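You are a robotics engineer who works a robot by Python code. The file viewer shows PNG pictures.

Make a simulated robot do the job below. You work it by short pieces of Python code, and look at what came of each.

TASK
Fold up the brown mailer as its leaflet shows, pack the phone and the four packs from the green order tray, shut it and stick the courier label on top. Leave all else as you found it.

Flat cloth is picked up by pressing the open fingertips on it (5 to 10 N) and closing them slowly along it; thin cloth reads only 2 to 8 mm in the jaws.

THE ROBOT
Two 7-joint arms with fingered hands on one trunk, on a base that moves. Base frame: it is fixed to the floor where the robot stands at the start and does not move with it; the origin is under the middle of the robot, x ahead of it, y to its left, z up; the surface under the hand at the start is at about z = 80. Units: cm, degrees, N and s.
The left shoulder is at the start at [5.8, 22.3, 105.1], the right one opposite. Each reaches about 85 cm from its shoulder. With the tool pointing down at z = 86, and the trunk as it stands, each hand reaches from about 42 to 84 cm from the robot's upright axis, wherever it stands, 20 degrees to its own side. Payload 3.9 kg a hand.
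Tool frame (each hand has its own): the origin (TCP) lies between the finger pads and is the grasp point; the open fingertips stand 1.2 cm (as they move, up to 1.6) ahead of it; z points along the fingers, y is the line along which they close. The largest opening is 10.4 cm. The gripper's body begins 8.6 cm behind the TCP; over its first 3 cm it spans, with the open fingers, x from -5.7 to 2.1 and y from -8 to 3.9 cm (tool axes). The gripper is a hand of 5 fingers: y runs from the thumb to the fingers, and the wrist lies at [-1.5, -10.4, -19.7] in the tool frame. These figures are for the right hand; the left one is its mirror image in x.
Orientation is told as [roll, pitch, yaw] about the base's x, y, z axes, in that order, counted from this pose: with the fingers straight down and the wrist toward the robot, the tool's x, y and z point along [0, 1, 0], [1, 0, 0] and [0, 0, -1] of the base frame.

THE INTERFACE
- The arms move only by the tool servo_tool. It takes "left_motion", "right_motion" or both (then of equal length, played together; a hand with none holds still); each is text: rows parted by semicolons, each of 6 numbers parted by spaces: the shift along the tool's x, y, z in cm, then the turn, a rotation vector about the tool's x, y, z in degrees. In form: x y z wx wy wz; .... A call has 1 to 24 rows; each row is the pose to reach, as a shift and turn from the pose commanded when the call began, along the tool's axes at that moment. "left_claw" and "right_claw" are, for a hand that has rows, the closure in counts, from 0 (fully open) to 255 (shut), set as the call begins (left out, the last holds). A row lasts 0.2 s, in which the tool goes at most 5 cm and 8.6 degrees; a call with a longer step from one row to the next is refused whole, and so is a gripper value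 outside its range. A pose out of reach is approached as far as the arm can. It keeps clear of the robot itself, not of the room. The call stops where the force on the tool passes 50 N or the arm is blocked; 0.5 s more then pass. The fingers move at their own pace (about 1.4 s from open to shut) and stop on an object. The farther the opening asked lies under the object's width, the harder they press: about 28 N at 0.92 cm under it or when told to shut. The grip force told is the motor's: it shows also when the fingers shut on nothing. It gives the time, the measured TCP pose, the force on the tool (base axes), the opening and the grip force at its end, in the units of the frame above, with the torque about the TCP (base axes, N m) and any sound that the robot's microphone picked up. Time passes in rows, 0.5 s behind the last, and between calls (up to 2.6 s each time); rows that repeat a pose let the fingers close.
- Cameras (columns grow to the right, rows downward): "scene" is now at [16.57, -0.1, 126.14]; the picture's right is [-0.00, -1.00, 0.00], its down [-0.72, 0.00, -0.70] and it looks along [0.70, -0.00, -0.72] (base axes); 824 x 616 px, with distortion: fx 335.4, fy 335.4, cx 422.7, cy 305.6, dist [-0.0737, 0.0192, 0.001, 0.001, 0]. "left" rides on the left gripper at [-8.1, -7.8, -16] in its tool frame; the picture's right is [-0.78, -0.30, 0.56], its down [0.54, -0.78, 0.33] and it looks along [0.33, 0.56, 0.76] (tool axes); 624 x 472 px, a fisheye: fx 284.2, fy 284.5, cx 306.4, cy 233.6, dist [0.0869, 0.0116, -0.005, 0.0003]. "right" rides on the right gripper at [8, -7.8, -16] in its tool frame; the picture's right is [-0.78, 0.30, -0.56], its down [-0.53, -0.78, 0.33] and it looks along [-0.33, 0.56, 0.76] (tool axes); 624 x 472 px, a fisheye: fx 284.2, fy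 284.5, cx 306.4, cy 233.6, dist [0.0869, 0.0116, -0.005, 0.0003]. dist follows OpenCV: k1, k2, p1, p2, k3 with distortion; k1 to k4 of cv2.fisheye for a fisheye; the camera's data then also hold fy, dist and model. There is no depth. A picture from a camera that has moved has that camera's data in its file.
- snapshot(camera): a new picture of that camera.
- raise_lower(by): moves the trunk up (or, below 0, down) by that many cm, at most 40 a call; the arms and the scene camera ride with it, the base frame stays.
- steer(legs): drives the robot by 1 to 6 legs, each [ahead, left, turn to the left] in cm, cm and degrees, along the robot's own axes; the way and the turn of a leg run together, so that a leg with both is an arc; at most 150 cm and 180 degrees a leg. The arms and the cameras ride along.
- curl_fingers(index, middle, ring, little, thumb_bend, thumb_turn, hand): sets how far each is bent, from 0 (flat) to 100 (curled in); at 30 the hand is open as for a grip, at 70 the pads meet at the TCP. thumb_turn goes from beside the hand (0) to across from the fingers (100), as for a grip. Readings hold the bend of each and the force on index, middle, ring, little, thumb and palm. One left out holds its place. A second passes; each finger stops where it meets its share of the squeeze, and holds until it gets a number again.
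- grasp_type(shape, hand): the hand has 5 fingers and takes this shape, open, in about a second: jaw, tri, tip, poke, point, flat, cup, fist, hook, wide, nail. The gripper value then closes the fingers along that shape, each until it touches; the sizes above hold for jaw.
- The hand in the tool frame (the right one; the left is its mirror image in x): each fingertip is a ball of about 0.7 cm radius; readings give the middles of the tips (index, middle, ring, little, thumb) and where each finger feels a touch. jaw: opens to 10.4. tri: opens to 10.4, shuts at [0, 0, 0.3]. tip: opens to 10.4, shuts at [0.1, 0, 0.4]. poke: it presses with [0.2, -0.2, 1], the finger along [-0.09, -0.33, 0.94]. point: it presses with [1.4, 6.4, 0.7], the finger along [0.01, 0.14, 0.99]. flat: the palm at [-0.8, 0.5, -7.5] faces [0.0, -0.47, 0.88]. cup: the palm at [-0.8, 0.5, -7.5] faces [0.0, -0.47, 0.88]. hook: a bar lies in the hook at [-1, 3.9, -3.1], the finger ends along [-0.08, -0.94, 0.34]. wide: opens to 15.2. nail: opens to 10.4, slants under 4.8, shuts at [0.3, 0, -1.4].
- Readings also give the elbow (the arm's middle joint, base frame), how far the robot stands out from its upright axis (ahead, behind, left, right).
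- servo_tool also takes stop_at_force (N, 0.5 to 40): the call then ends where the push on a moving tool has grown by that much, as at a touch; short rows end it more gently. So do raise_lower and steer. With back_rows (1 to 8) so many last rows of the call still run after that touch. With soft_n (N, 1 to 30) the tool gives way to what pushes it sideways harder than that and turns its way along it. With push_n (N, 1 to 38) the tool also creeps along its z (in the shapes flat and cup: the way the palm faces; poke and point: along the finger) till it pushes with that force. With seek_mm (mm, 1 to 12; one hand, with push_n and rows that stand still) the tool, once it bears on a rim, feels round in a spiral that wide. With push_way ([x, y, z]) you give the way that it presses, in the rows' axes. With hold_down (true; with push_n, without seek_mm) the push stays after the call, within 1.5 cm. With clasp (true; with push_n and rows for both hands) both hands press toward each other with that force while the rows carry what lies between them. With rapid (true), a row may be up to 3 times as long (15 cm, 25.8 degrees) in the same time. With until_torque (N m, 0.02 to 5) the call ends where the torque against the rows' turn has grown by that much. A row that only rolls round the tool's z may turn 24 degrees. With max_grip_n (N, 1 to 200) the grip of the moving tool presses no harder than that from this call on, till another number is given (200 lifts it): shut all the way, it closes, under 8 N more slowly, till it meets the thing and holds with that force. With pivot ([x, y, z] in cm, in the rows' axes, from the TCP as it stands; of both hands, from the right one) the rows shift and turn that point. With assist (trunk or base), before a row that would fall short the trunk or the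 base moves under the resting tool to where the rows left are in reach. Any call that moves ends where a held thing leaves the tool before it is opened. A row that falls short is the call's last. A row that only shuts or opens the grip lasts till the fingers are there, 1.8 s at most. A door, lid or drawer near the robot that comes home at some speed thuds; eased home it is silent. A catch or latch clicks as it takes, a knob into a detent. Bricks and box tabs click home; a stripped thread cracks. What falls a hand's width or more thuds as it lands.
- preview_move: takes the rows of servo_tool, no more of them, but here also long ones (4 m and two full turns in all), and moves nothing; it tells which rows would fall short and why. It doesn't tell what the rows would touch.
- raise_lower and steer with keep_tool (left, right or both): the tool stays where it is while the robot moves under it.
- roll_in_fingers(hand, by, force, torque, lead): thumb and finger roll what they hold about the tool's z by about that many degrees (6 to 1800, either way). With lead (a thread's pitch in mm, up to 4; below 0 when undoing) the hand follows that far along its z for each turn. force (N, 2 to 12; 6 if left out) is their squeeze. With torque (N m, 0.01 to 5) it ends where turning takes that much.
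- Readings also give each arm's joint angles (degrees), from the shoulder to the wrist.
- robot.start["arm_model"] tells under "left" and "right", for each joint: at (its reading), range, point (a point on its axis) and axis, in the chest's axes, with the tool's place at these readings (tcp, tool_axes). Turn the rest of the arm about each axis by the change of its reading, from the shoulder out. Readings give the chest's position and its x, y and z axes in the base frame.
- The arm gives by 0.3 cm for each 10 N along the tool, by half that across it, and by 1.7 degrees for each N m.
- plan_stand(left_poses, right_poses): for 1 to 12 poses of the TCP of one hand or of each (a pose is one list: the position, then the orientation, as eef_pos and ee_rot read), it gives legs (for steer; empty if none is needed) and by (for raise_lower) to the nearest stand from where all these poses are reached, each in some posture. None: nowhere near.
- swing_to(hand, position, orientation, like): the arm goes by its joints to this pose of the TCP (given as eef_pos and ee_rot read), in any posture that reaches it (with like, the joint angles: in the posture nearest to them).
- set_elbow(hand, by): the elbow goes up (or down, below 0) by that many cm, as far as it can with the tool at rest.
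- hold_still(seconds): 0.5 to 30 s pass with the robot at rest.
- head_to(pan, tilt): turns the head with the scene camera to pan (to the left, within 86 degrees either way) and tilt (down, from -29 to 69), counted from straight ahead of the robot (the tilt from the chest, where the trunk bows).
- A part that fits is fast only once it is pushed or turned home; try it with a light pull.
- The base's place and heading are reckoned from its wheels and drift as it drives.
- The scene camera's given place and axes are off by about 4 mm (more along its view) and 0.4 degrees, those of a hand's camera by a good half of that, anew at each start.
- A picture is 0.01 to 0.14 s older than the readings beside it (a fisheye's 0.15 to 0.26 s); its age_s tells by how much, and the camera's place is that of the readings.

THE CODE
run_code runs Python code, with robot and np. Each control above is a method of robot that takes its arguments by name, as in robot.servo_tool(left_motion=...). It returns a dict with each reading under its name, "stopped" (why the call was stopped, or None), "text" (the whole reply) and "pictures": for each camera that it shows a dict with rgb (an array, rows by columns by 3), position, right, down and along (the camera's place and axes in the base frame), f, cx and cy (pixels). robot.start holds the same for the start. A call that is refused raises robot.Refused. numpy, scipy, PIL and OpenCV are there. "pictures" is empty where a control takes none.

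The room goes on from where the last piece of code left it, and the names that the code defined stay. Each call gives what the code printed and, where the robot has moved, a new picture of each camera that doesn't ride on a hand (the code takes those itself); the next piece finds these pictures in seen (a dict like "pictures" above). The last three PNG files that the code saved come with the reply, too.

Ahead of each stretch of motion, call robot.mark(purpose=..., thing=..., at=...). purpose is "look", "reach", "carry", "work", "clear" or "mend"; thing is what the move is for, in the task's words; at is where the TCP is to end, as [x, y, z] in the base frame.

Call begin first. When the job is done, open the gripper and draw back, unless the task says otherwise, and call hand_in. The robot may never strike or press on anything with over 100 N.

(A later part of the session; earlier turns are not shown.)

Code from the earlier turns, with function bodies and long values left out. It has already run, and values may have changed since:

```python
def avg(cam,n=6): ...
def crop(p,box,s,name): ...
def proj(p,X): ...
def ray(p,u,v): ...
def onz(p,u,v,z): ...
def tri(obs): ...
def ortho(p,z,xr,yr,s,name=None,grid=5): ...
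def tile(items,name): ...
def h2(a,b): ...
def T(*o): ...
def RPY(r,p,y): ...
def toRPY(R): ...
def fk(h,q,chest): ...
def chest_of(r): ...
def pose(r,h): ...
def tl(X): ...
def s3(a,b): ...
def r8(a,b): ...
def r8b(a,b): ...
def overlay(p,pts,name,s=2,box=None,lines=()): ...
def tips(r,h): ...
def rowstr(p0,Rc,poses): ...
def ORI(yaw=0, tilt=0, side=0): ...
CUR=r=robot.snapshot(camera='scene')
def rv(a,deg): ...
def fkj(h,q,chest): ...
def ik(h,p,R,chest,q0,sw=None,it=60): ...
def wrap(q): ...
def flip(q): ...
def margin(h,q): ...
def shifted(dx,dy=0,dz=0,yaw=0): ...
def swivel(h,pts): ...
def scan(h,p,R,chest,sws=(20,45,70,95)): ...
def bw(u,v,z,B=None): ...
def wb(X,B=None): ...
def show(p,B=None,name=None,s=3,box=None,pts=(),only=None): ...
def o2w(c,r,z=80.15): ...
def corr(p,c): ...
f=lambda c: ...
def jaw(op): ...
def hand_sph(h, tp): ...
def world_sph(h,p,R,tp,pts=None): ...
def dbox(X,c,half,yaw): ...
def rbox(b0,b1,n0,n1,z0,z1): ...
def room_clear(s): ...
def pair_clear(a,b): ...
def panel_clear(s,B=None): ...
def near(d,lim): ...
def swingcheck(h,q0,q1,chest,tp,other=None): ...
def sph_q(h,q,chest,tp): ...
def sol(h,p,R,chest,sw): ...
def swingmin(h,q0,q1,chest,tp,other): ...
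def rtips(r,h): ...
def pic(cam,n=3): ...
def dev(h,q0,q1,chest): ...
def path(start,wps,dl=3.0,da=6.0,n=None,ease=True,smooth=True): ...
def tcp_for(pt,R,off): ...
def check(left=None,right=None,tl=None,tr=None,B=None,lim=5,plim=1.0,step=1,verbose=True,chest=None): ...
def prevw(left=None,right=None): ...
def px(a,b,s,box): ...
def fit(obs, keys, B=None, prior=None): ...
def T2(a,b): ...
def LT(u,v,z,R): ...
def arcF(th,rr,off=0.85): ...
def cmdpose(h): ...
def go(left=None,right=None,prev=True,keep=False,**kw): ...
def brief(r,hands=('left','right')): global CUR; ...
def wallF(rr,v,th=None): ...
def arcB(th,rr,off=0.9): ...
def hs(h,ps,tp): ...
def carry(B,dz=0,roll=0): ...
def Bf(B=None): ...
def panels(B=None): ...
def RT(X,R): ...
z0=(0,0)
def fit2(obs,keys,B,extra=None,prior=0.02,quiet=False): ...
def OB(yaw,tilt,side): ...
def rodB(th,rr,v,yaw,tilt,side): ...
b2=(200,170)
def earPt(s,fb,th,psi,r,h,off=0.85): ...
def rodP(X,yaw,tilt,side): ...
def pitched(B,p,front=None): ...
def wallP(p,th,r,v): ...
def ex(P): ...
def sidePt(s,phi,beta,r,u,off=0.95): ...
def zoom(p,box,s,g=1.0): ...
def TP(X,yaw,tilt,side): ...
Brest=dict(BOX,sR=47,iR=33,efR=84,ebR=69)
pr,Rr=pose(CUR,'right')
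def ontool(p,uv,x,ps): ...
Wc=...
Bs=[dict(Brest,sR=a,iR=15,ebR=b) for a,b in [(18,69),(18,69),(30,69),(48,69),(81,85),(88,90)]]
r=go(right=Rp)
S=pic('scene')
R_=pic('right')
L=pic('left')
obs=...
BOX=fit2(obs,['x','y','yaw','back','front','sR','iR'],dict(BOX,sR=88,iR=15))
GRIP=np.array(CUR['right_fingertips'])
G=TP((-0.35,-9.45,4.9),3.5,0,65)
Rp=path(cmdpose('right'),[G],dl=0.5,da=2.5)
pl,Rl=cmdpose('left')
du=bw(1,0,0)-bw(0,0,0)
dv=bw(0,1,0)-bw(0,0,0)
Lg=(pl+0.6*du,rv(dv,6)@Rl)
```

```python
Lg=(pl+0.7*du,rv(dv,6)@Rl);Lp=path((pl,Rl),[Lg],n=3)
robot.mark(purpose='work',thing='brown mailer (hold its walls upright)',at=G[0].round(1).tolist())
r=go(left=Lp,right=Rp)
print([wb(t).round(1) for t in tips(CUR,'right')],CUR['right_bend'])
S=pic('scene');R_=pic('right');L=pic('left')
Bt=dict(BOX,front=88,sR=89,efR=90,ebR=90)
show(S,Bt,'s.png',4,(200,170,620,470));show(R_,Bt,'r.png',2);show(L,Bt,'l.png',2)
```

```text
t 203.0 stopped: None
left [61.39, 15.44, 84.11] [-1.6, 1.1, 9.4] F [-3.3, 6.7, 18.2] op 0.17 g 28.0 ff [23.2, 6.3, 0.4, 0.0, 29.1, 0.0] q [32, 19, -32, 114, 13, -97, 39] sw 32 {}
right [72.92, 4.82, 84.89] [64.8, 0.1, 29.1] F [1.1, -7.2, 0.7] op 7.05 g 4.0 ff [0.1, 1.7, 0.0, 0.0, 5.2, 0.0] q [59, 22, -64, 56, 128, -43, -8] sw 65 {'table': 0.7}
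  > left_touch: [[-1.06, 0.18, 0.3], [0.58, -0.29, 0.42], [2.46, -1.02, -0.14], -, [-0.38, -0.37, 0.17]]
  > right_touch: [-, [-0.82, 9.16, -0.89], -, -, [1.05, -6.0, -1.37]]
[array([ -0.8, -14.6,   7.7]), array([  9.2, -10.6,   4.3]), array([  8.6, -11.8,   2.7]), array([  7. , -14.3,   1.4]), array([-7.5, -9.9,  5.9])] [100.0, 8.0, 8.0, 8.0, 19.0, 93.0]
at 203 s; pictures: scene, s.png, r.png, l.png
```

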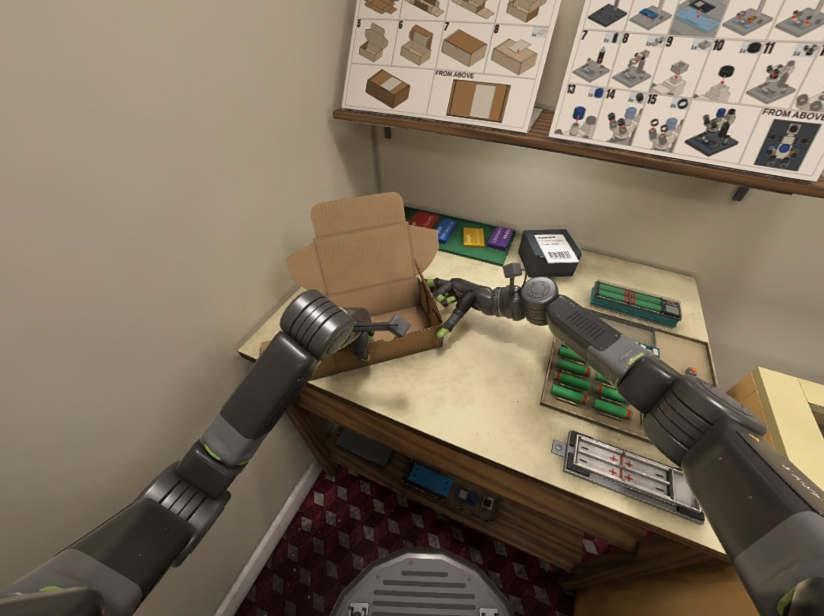

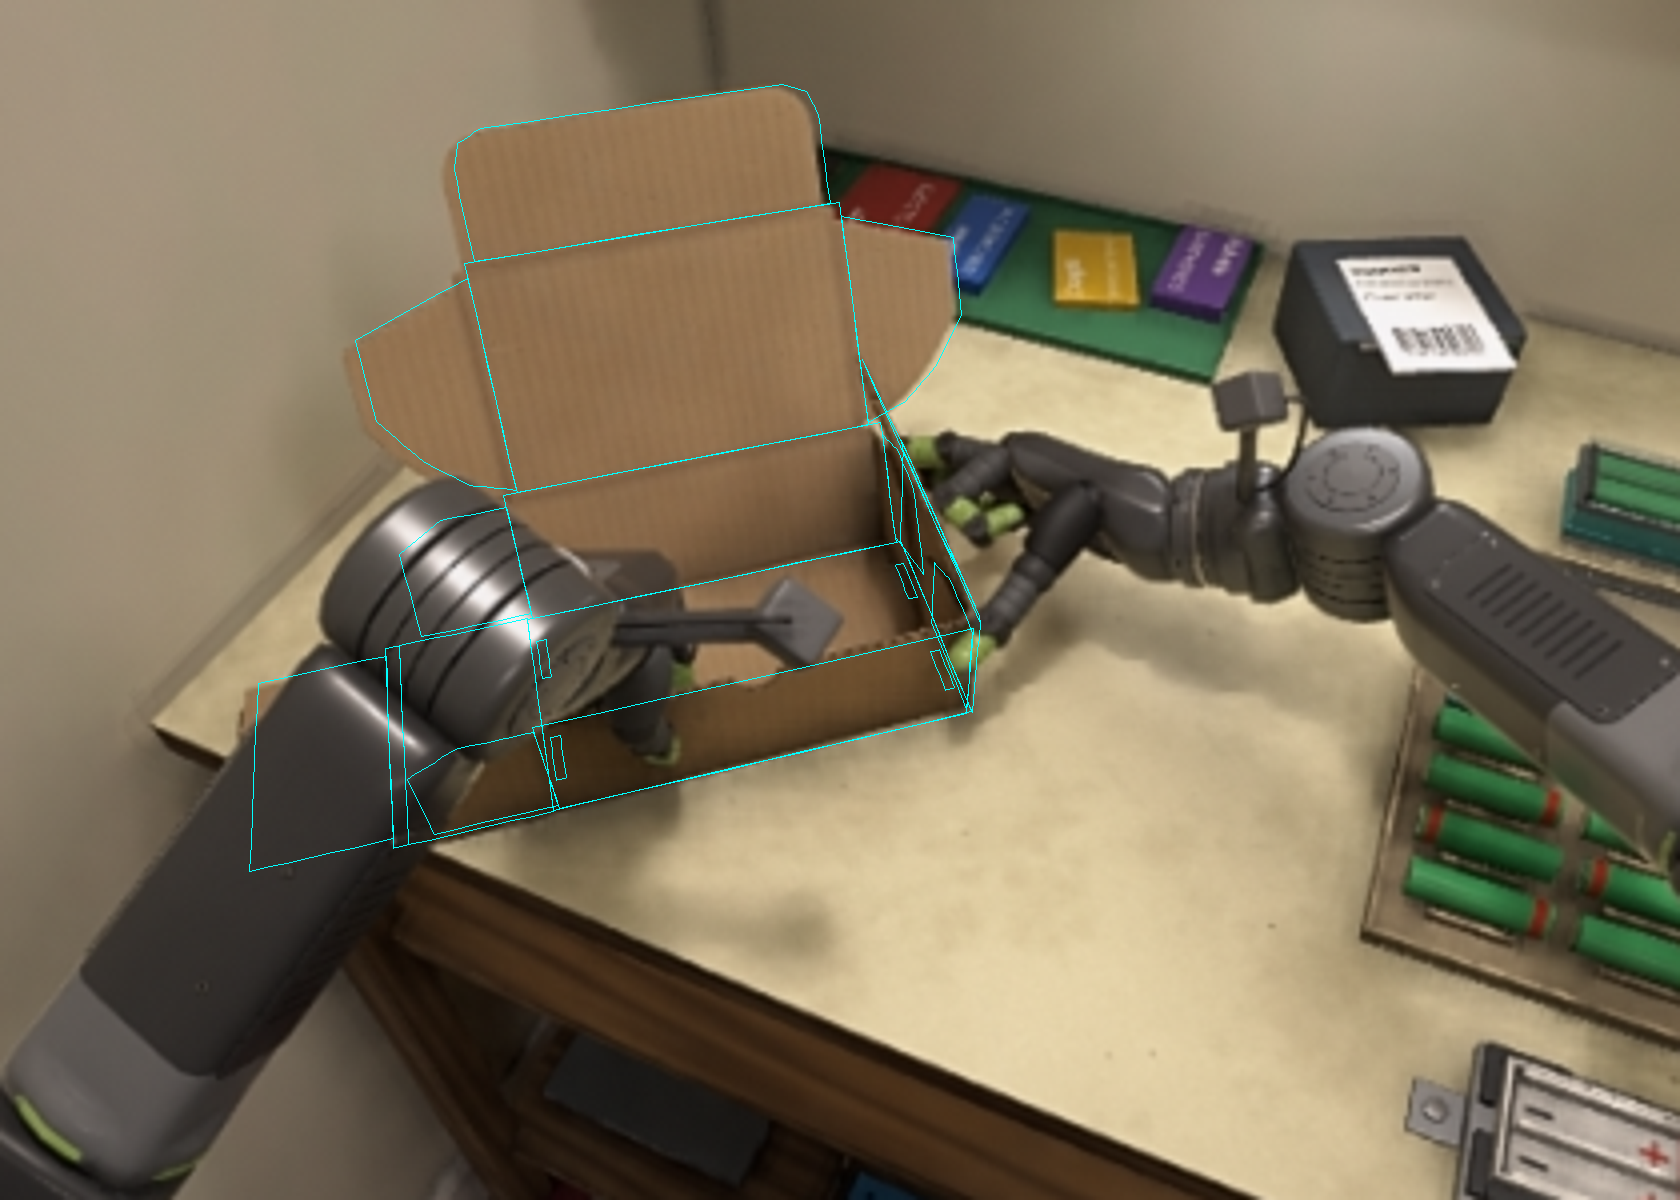

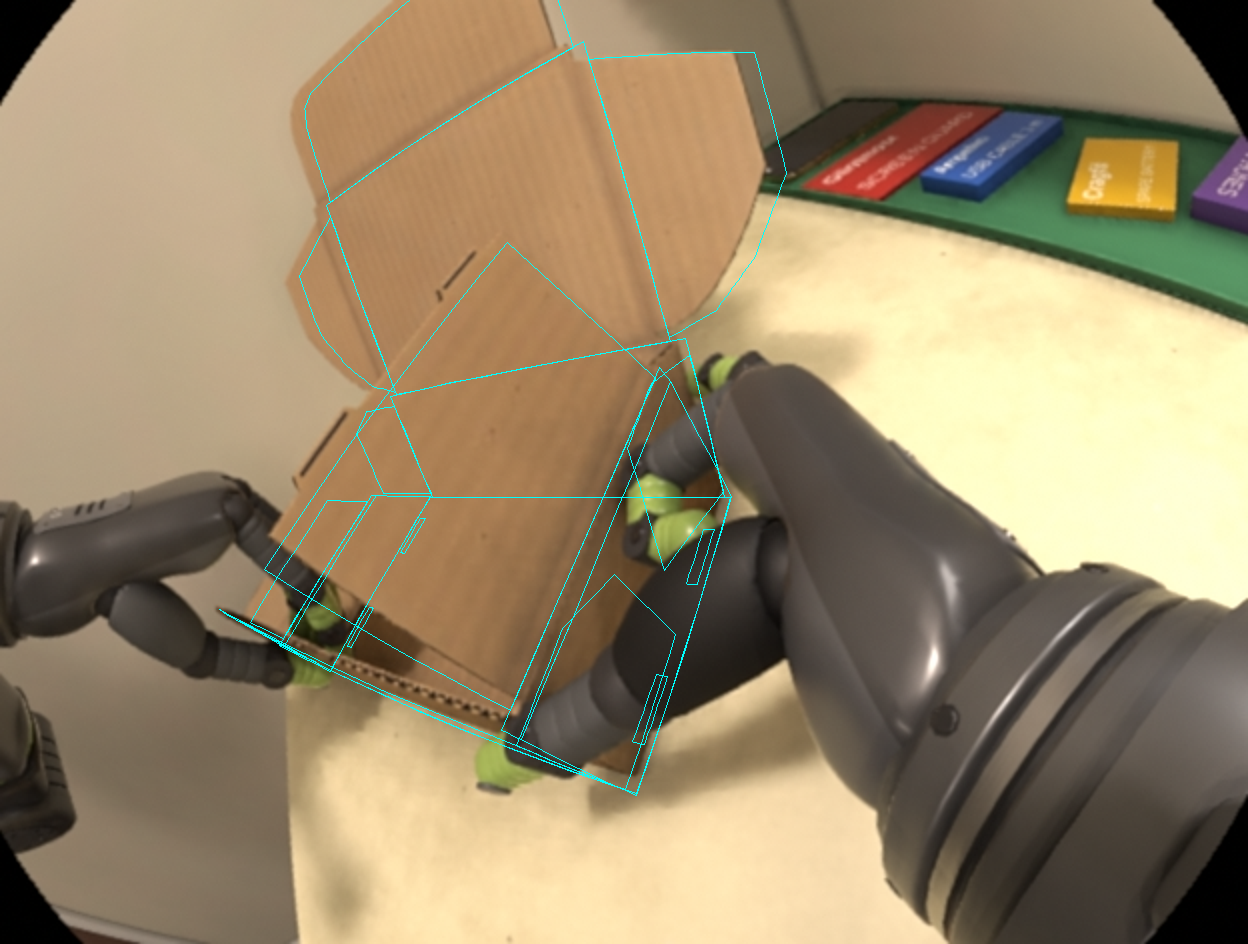

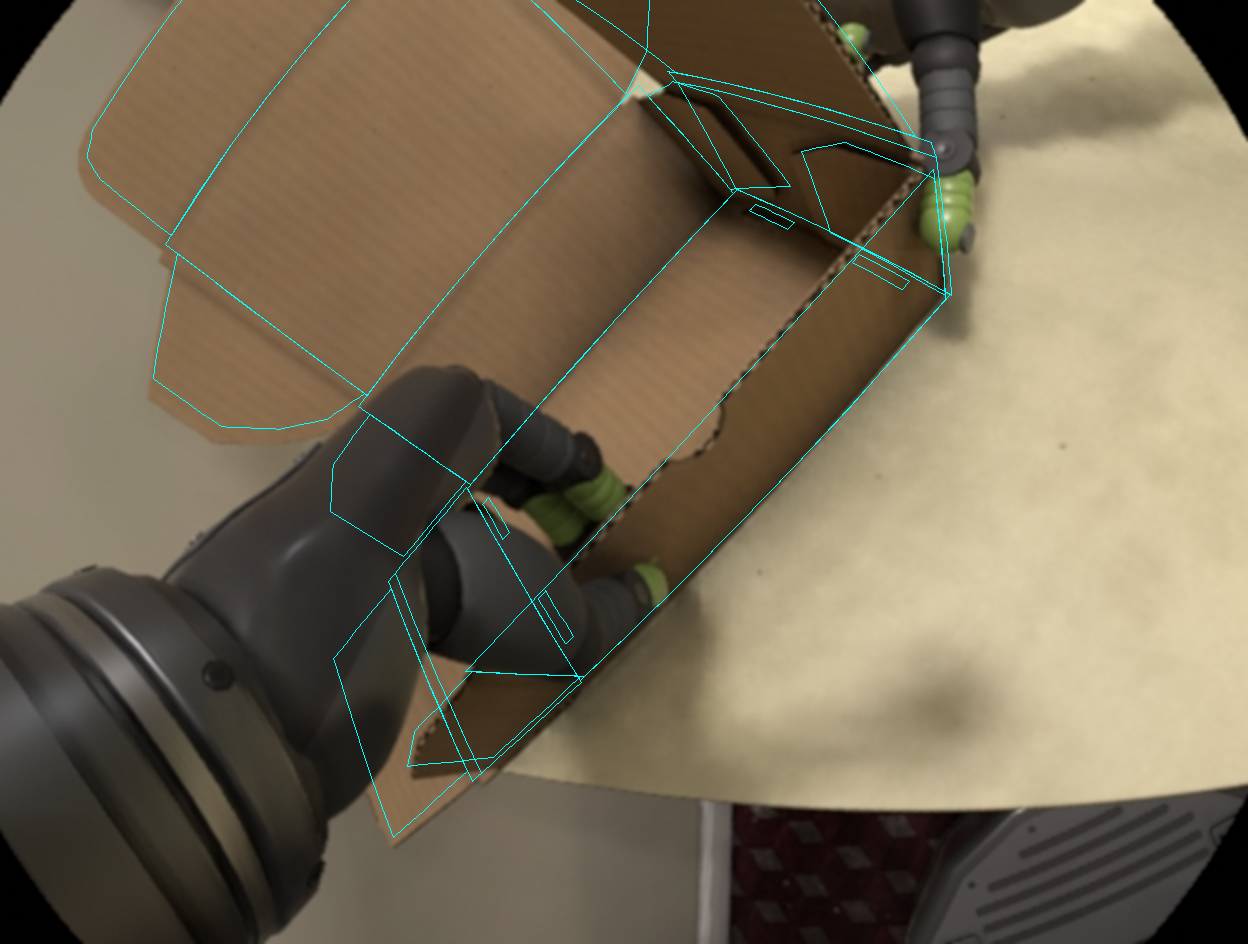

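```python
r=robot.curl_fingers(hand='right',middle=40,thumb_bend=30);brief(r)
print([wb(t).round(1) for t in tips(CUR,'right')],CUR['right_bend'])
S=pic('scene');R_=pic('right');L=pic('left')
Bt=dict(BOX,front=89,sR=89,efR=90,ebR=90,back=86)
show(S,Bt,'s.png',4,(200,170,620,470));show(R_,Bt,'r.png',2);show(L,Bt,'l.png',2)
```

```text
t 204.3 stopped: None
left [61.34, 15.55, 84.2] [-1.6, 0.8, 9.5] F [-1.41, 5.75, 16.81] op 0.17 g 28.1 ff [24.7, 6.3, 0.3, 0.0, 28.2, 0.1] q [32, 19, -32, 114, 12, -97, 39] sw 32 {}
right [73.0, 4.8, 84.98] [64.9, -0.1, 29.6] F [0.51, -6.26, 0.79] op 6.7 g 4.4 ff [0.1, 2.0, 0.0, 0.1, 6.5, 0.0] q [59, 22, -64, 55, 128, -44, -8] sw 65 {'table': 1.0}
  > left_touch: [[-1.11, 0.22, 0.28], [0.6, -0.35, 0.35], -, -, [-0.44, -0.23, 0.17]]
  > right_touch: [-, [-0.87, 8.03, -0.62], -, -, [0.9, -5.46, -1.1]]
[array([ -0.7, -14.7,   7.8]), array([ 8.3, -9.9,  4.2]), array([  8.7, -11.7,   2.9]), array([  7.2, -14.2,   1.7]), array([-6.8, -9.7,  5.8])] [100.0, 14.0, 8.0, 5.0, 9.0, 95.0]
at 204 s; pictures: scene, s.png, r.png, l.png
```

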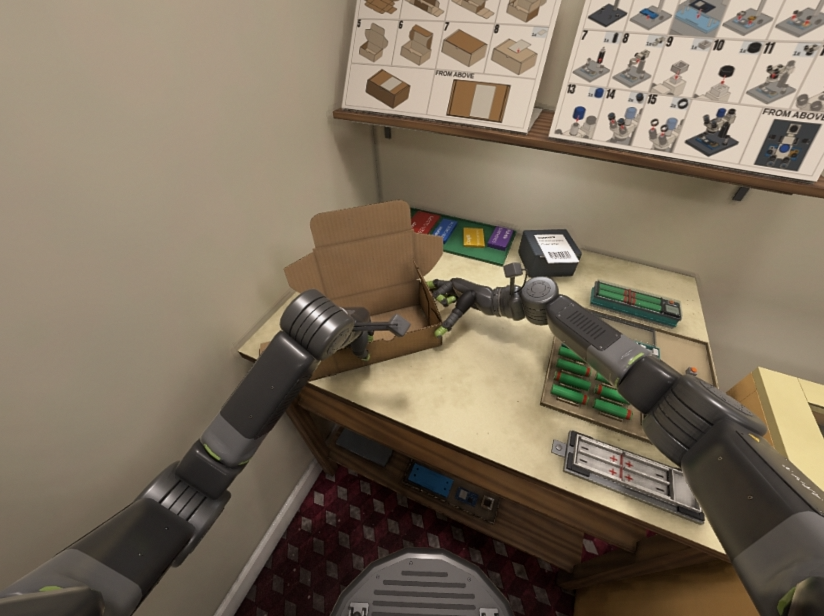

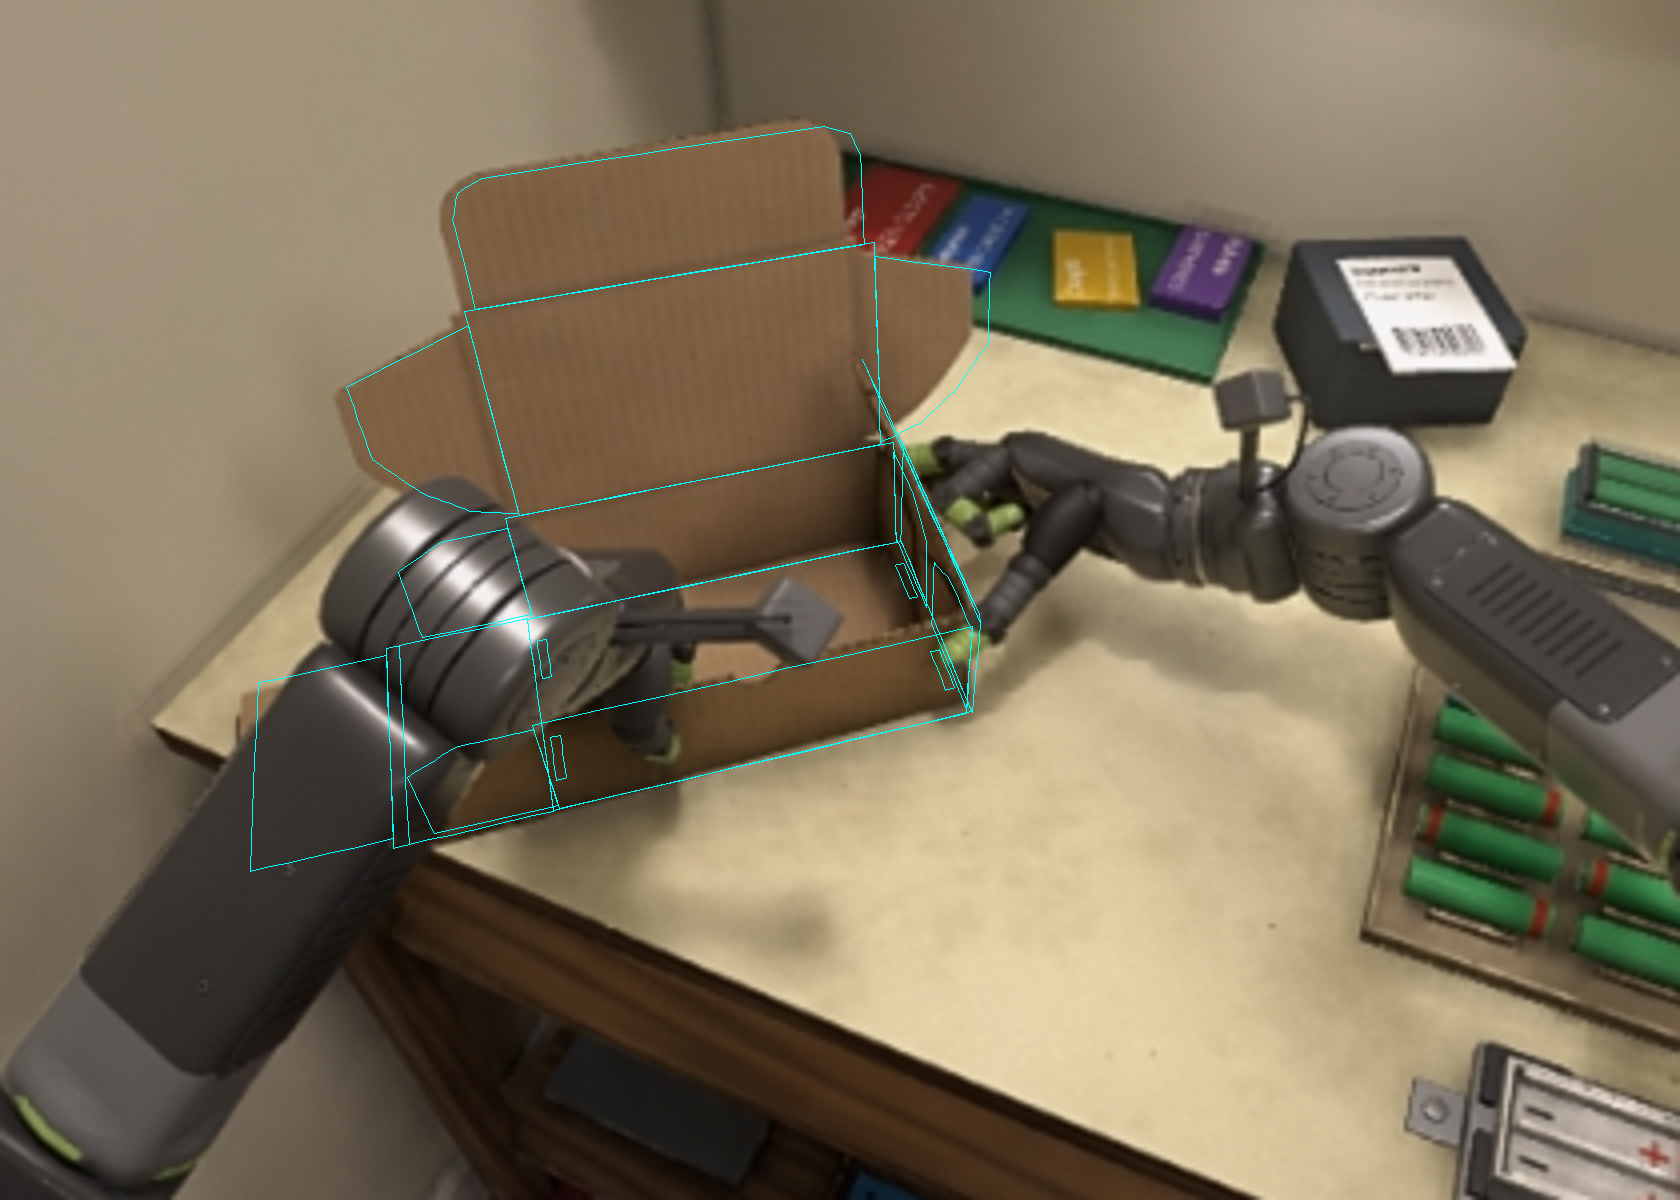

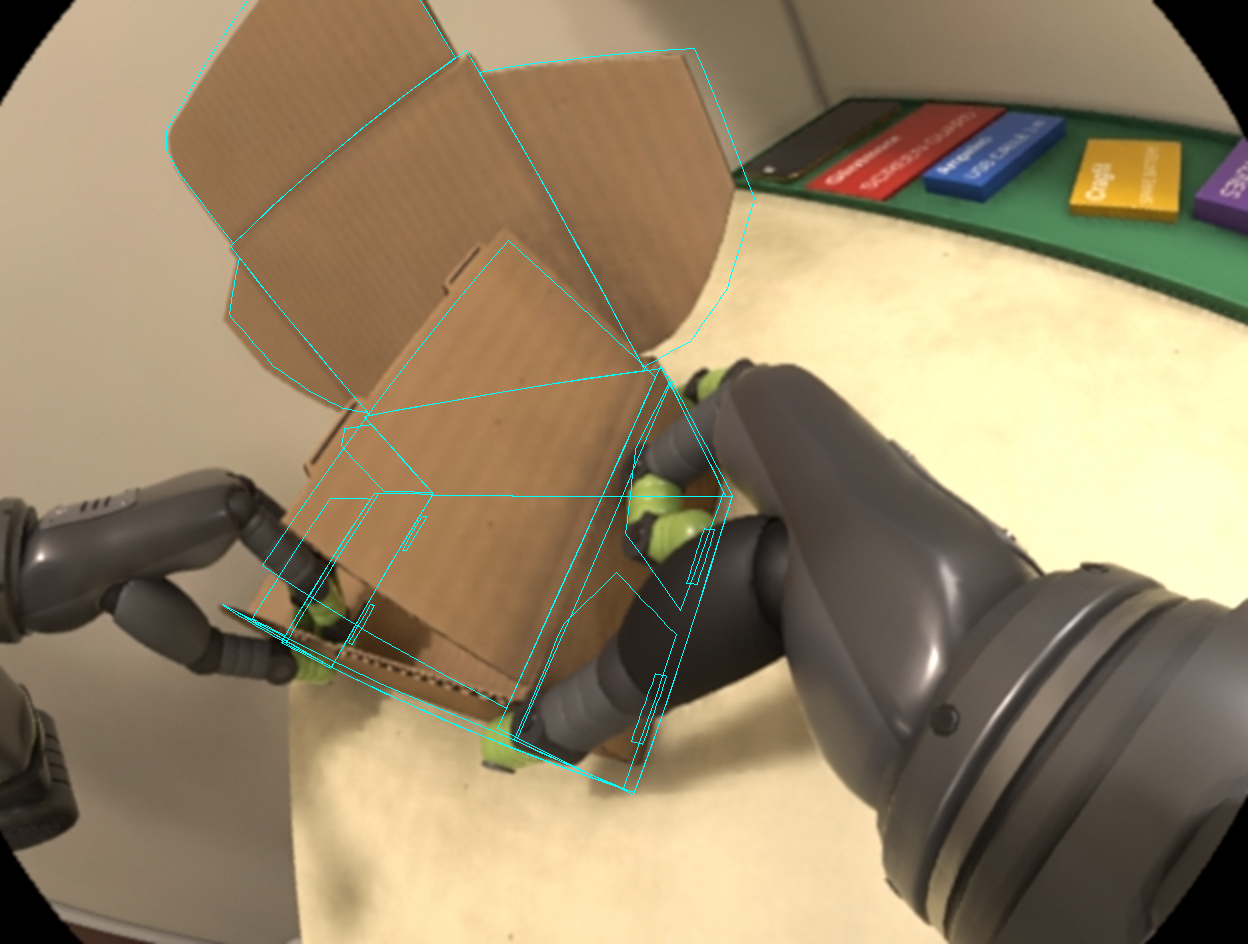

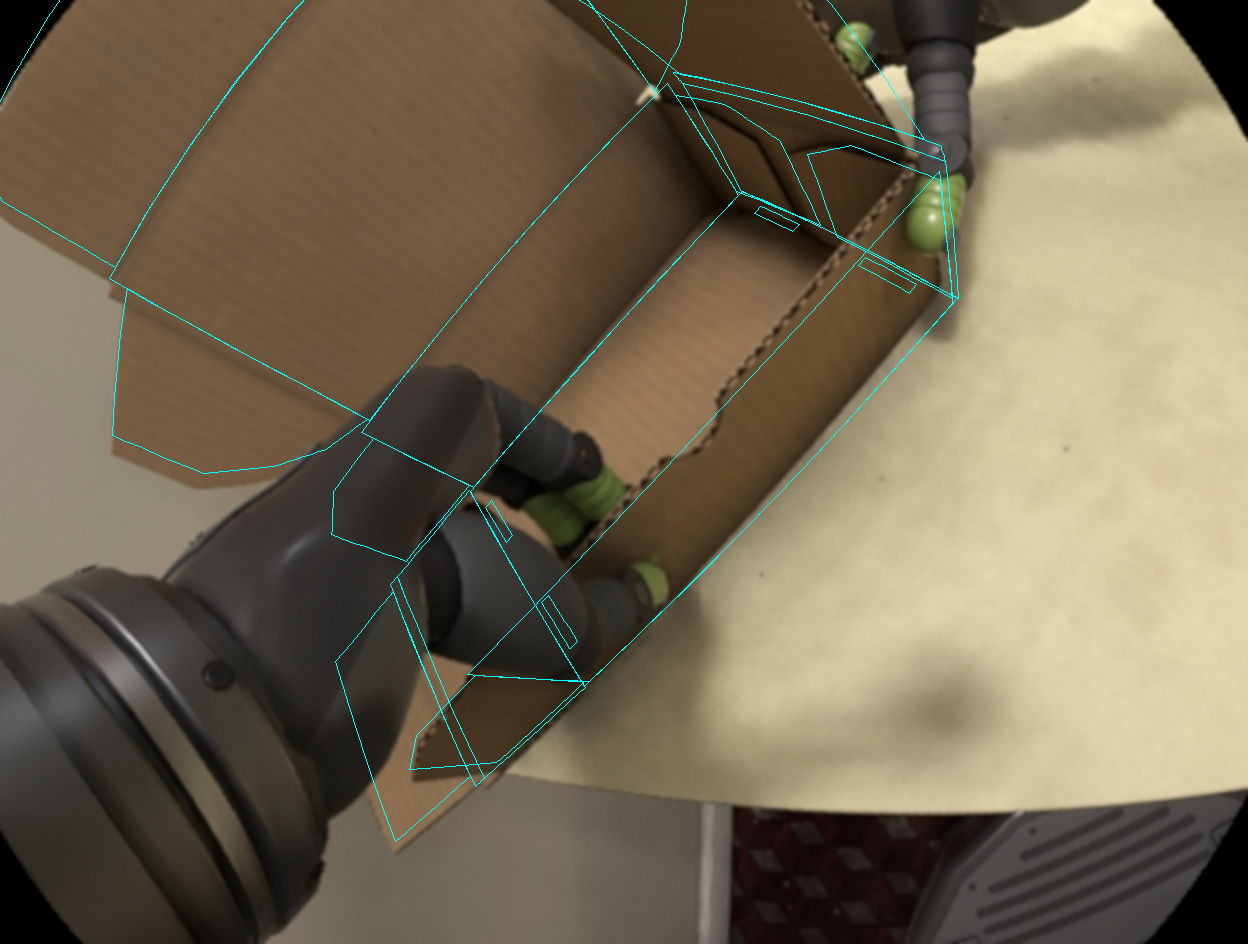

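```python
r=robot.hold_still(seconds=0.5);brief(r)
print([wb(t).round(1) for t in tips(CUR,'right')],CUR['right_bend'],CUR['right_fingertips'])
S=pic('scene');R_=pic('right');L=pic('left',6)
Bt=dict(BOX,front=90,sR=89,efR=90,ebR=90,back=86,x=69.15,y=14.05,yaw=27.2)
show(S,Bt,'s.png',4,(200,170,620,470));show(R_,Bt,'r.png',2);zoom(L,(300,10,500,180),7,0.55).save('l.png')
```

```text
t 204.8 stopped: None
left [61.34, 15.55, 84.2] [-1.6, 0.8, 9.5] F [-0.67, 5.68, 16.85] op 0.17 g 28.1 ff [24.7, 6.2, 0.2, 0.0, 28.2, 0.0] q [32, 19, -32, 114, 12, -97, 39] sw 32 {}
right [73.01, 4.82, 84.98] [65.0, -0.1, 29.6] F [-0.41, -5.44, 0.75] op 6.69 g 4.5 ff [0.0, 2.0, 0.1, 0.1, 6.6, 0.0] q [59, 22, -64, 55, 128, -44, -8] sw 65 {'table': 1.0}
  > left_touch: [[-1.1, 0.14, 0.33], [0.6, -0.31, 0.34], -, -, [-0.35, -0.27, 0.2]]
  > right_touch: [-, [-0.84, 8.02, -0.63], -, -, [0.83, -5.52, -1.18]]
[array([ -0.6, -14.6,   7.8]), array([ 8.3, -9.9,  4.2]), array([  8.7, -11.7,   2.9]), array([  7.2, -14.2,   1.7]), array([-6.8, -9.7,  5.8])] [100.0, 14.0, 8.0, 5.0, 9.0, 95.0] [[0.45, -0.6, -5.71], [-1.02, 8.64, -0.42], [-3.06, 8.95, -1.51], [-5.11, 7.28, -3.19], [0.87, -6.39, 0.01]]
at 205 s; pictures: scene, s.png, r.png, l.png
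```

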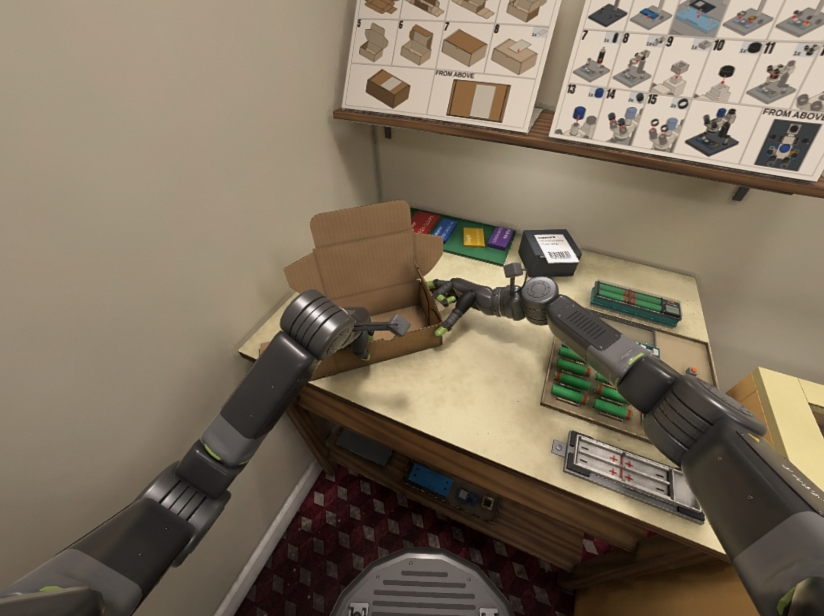

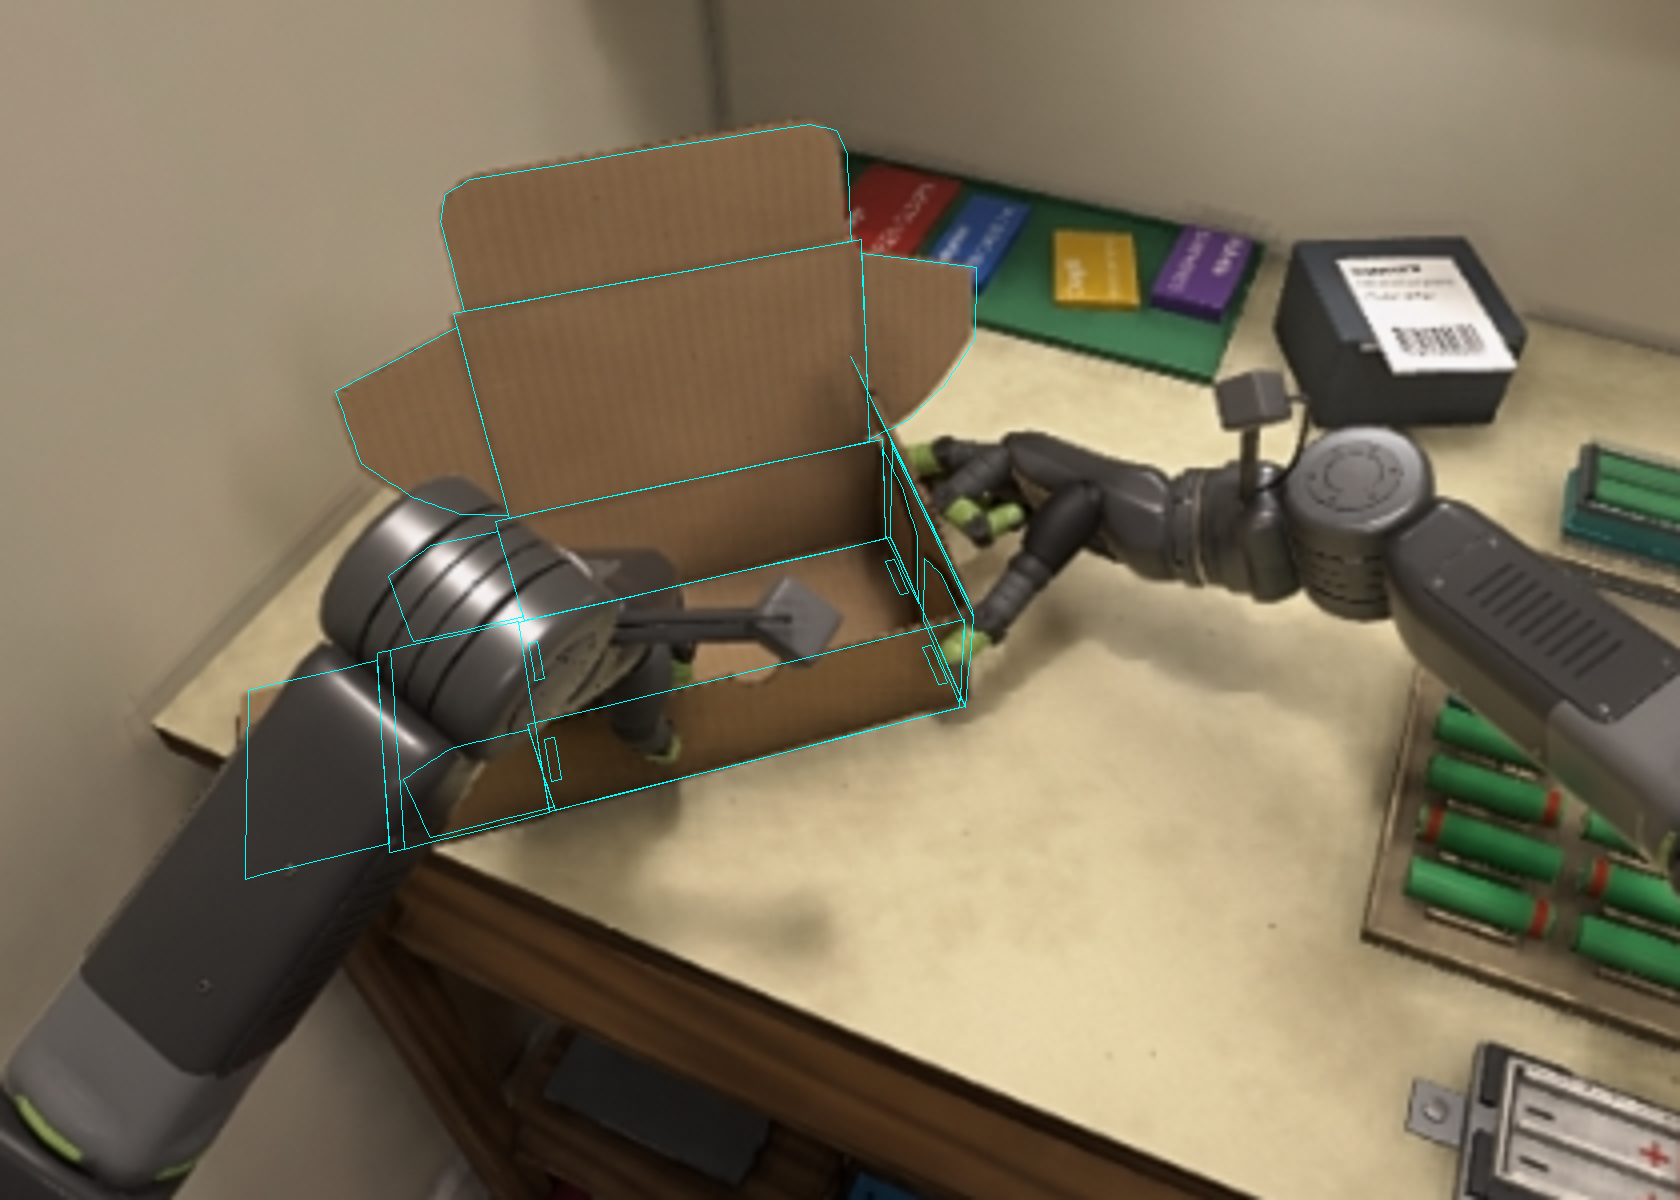

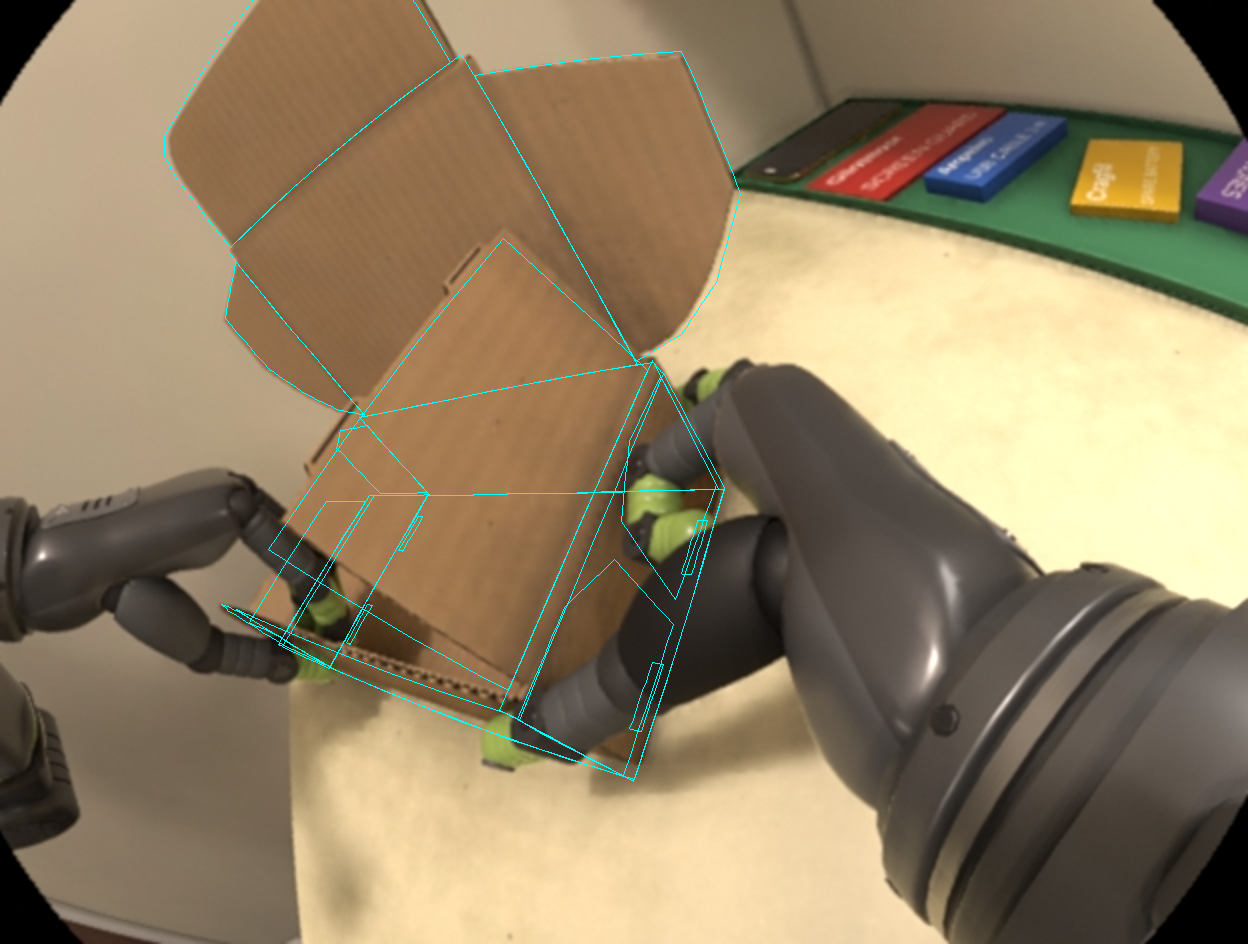

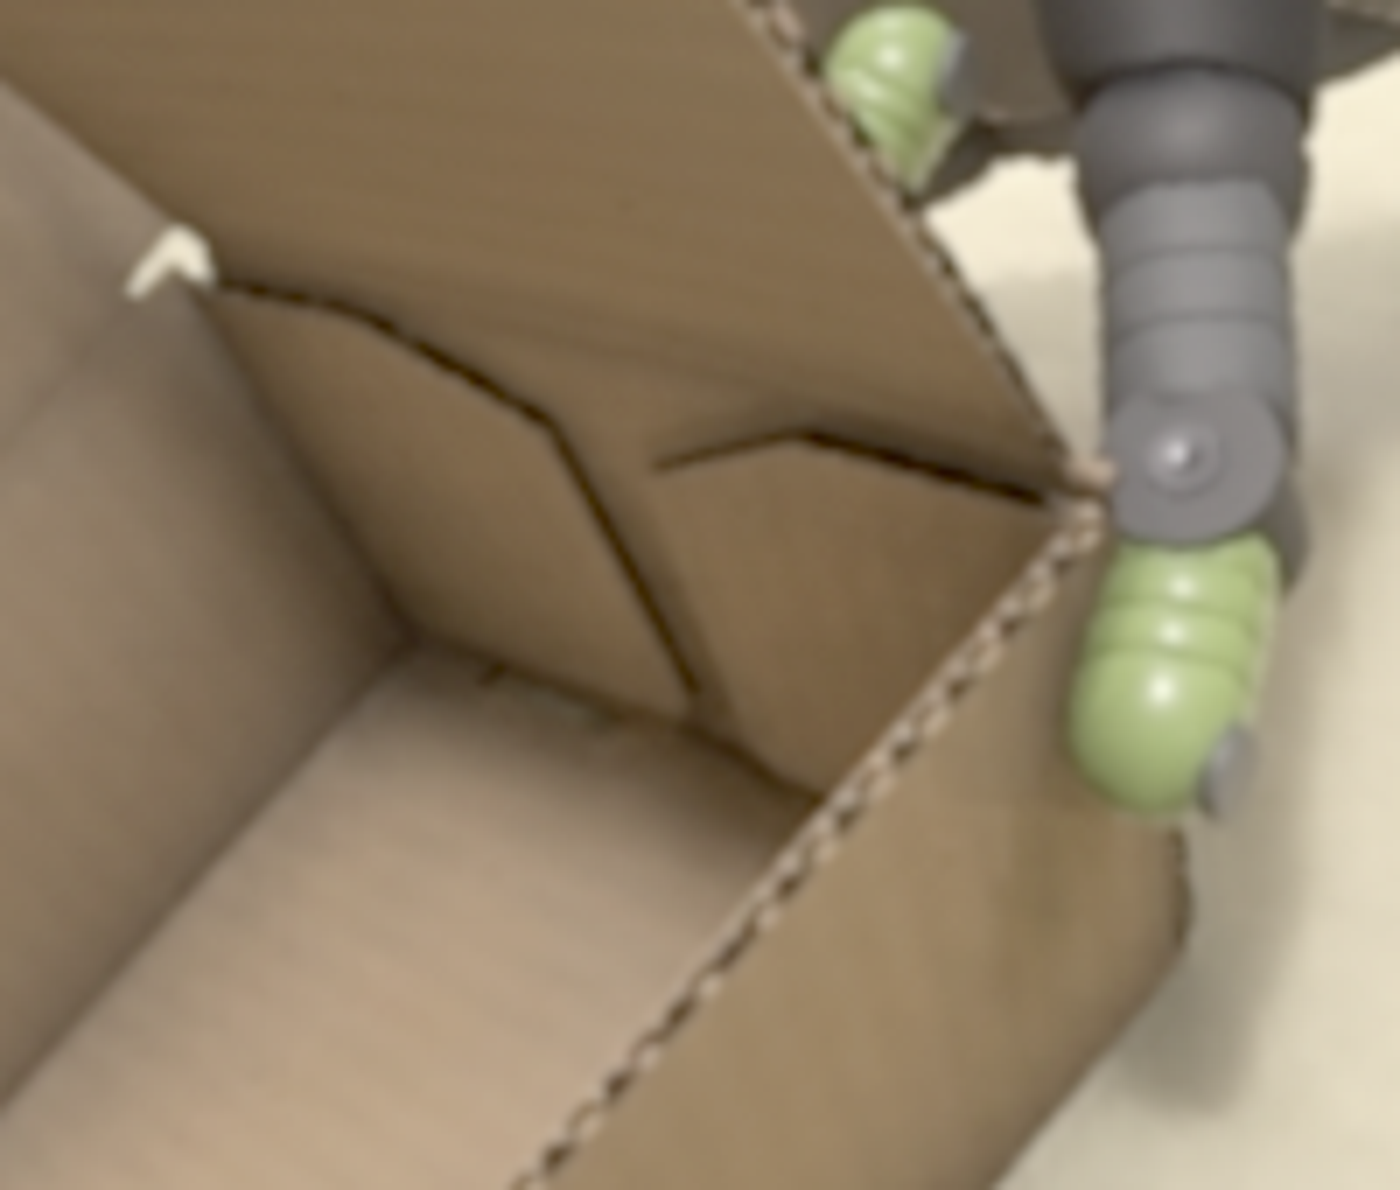

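```python
r=robot.servo_tool(right_motion='0 0 0 0 0 0',max_grip_n=200);brief(r,['right'])
r=robot.curl_fingers(hand='right',middle=50,thumb_bend=35);brief(r)
print([wb(t,Bt).round(1) for t in tips(CUR,'right')],CUR['right_bend'],CUR['right_fingertips'])
S=pic('scene');R_=pic('right');L=pic('left',6)
show(S,Bt,'s.png',4,(200,170,620,470));show(R_,Bt,'r.png',2);zoom(L,(300,10,500,180),7,0.55).save('l.png')
```

```text
t 205.0 stopped: None
right [73.01, 4.82, 84.98] [65.0, -0.1, 29.6] F [-0.39, -6.05, 0.12] op 6.69 g 3.8 ff [0.0, 2.0, 0.1, 0.0, 6.6, 0.1] q [59, 22, -64, 55, 128, -44, -8] sw 65 {'table': 1.0}
  > left_touch: [[-1.06, 0.22, 0.27], [0.66, -0.3, 0.42], -, -, [-0.51, -0.28, 0.16]]
  > right_touch: [-, [-0.84, 8.0, -0.62], -, -, [0.96, -5.51, -1.21]]
t 205.9 stopped: None
left [61.32, 15.54, 84.19] [-1.7, 0.9, 9.4] F [-1.01, 5.33, 17.0] op 0.17 g 28.5 ff [23.7, 6.1, 0.2, 0.0, 28.9, 0.1] q [32, 19, -32, 114, 13, -97, 39] sw 32 {}
right [73.1, 4.96, 84.94] [64.9, -0.3, 29.5] F [1.94, -3.0, 0.97] op 6.89 g 2.8 ff [0.0, 2.6, 0.0, 0.0, 3.0, 0.0] q [59, 22, -64, 55, 128, -44, -8] sw 65 {'table': 1.0}
  > left_touch: [[-1.13, 0.26, 0.35], [0.62, -0.32, 0.37], -, -, [-0.37, -0.27, 0.24]]
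  > right_touch: [-, [-0.98, 7.51, -0.77], -, -, [0.8, -5.57, -1.7]]
[array([ -1.1, -14.9,   7.8]), array([  7.5, -10.2,   4.1]), array([  8.4, -12.2,   2.9]), array([  6.8, -14.5,   1.7]), array([ -7.6, -10.1,   5.5])] [100.0, 17.0, 8.0, 7.0, 19.0, 94.0] [[0.45, -0.6, -5.71], [-1.1, 8.09, -0.22], [-3.06, 8.95, -1.51], [-5.03, 7.19, -3.03], [0.59, -6.94, -0.21]]
at 206 s; pictures: scene, s.png, r.png, l.png
```

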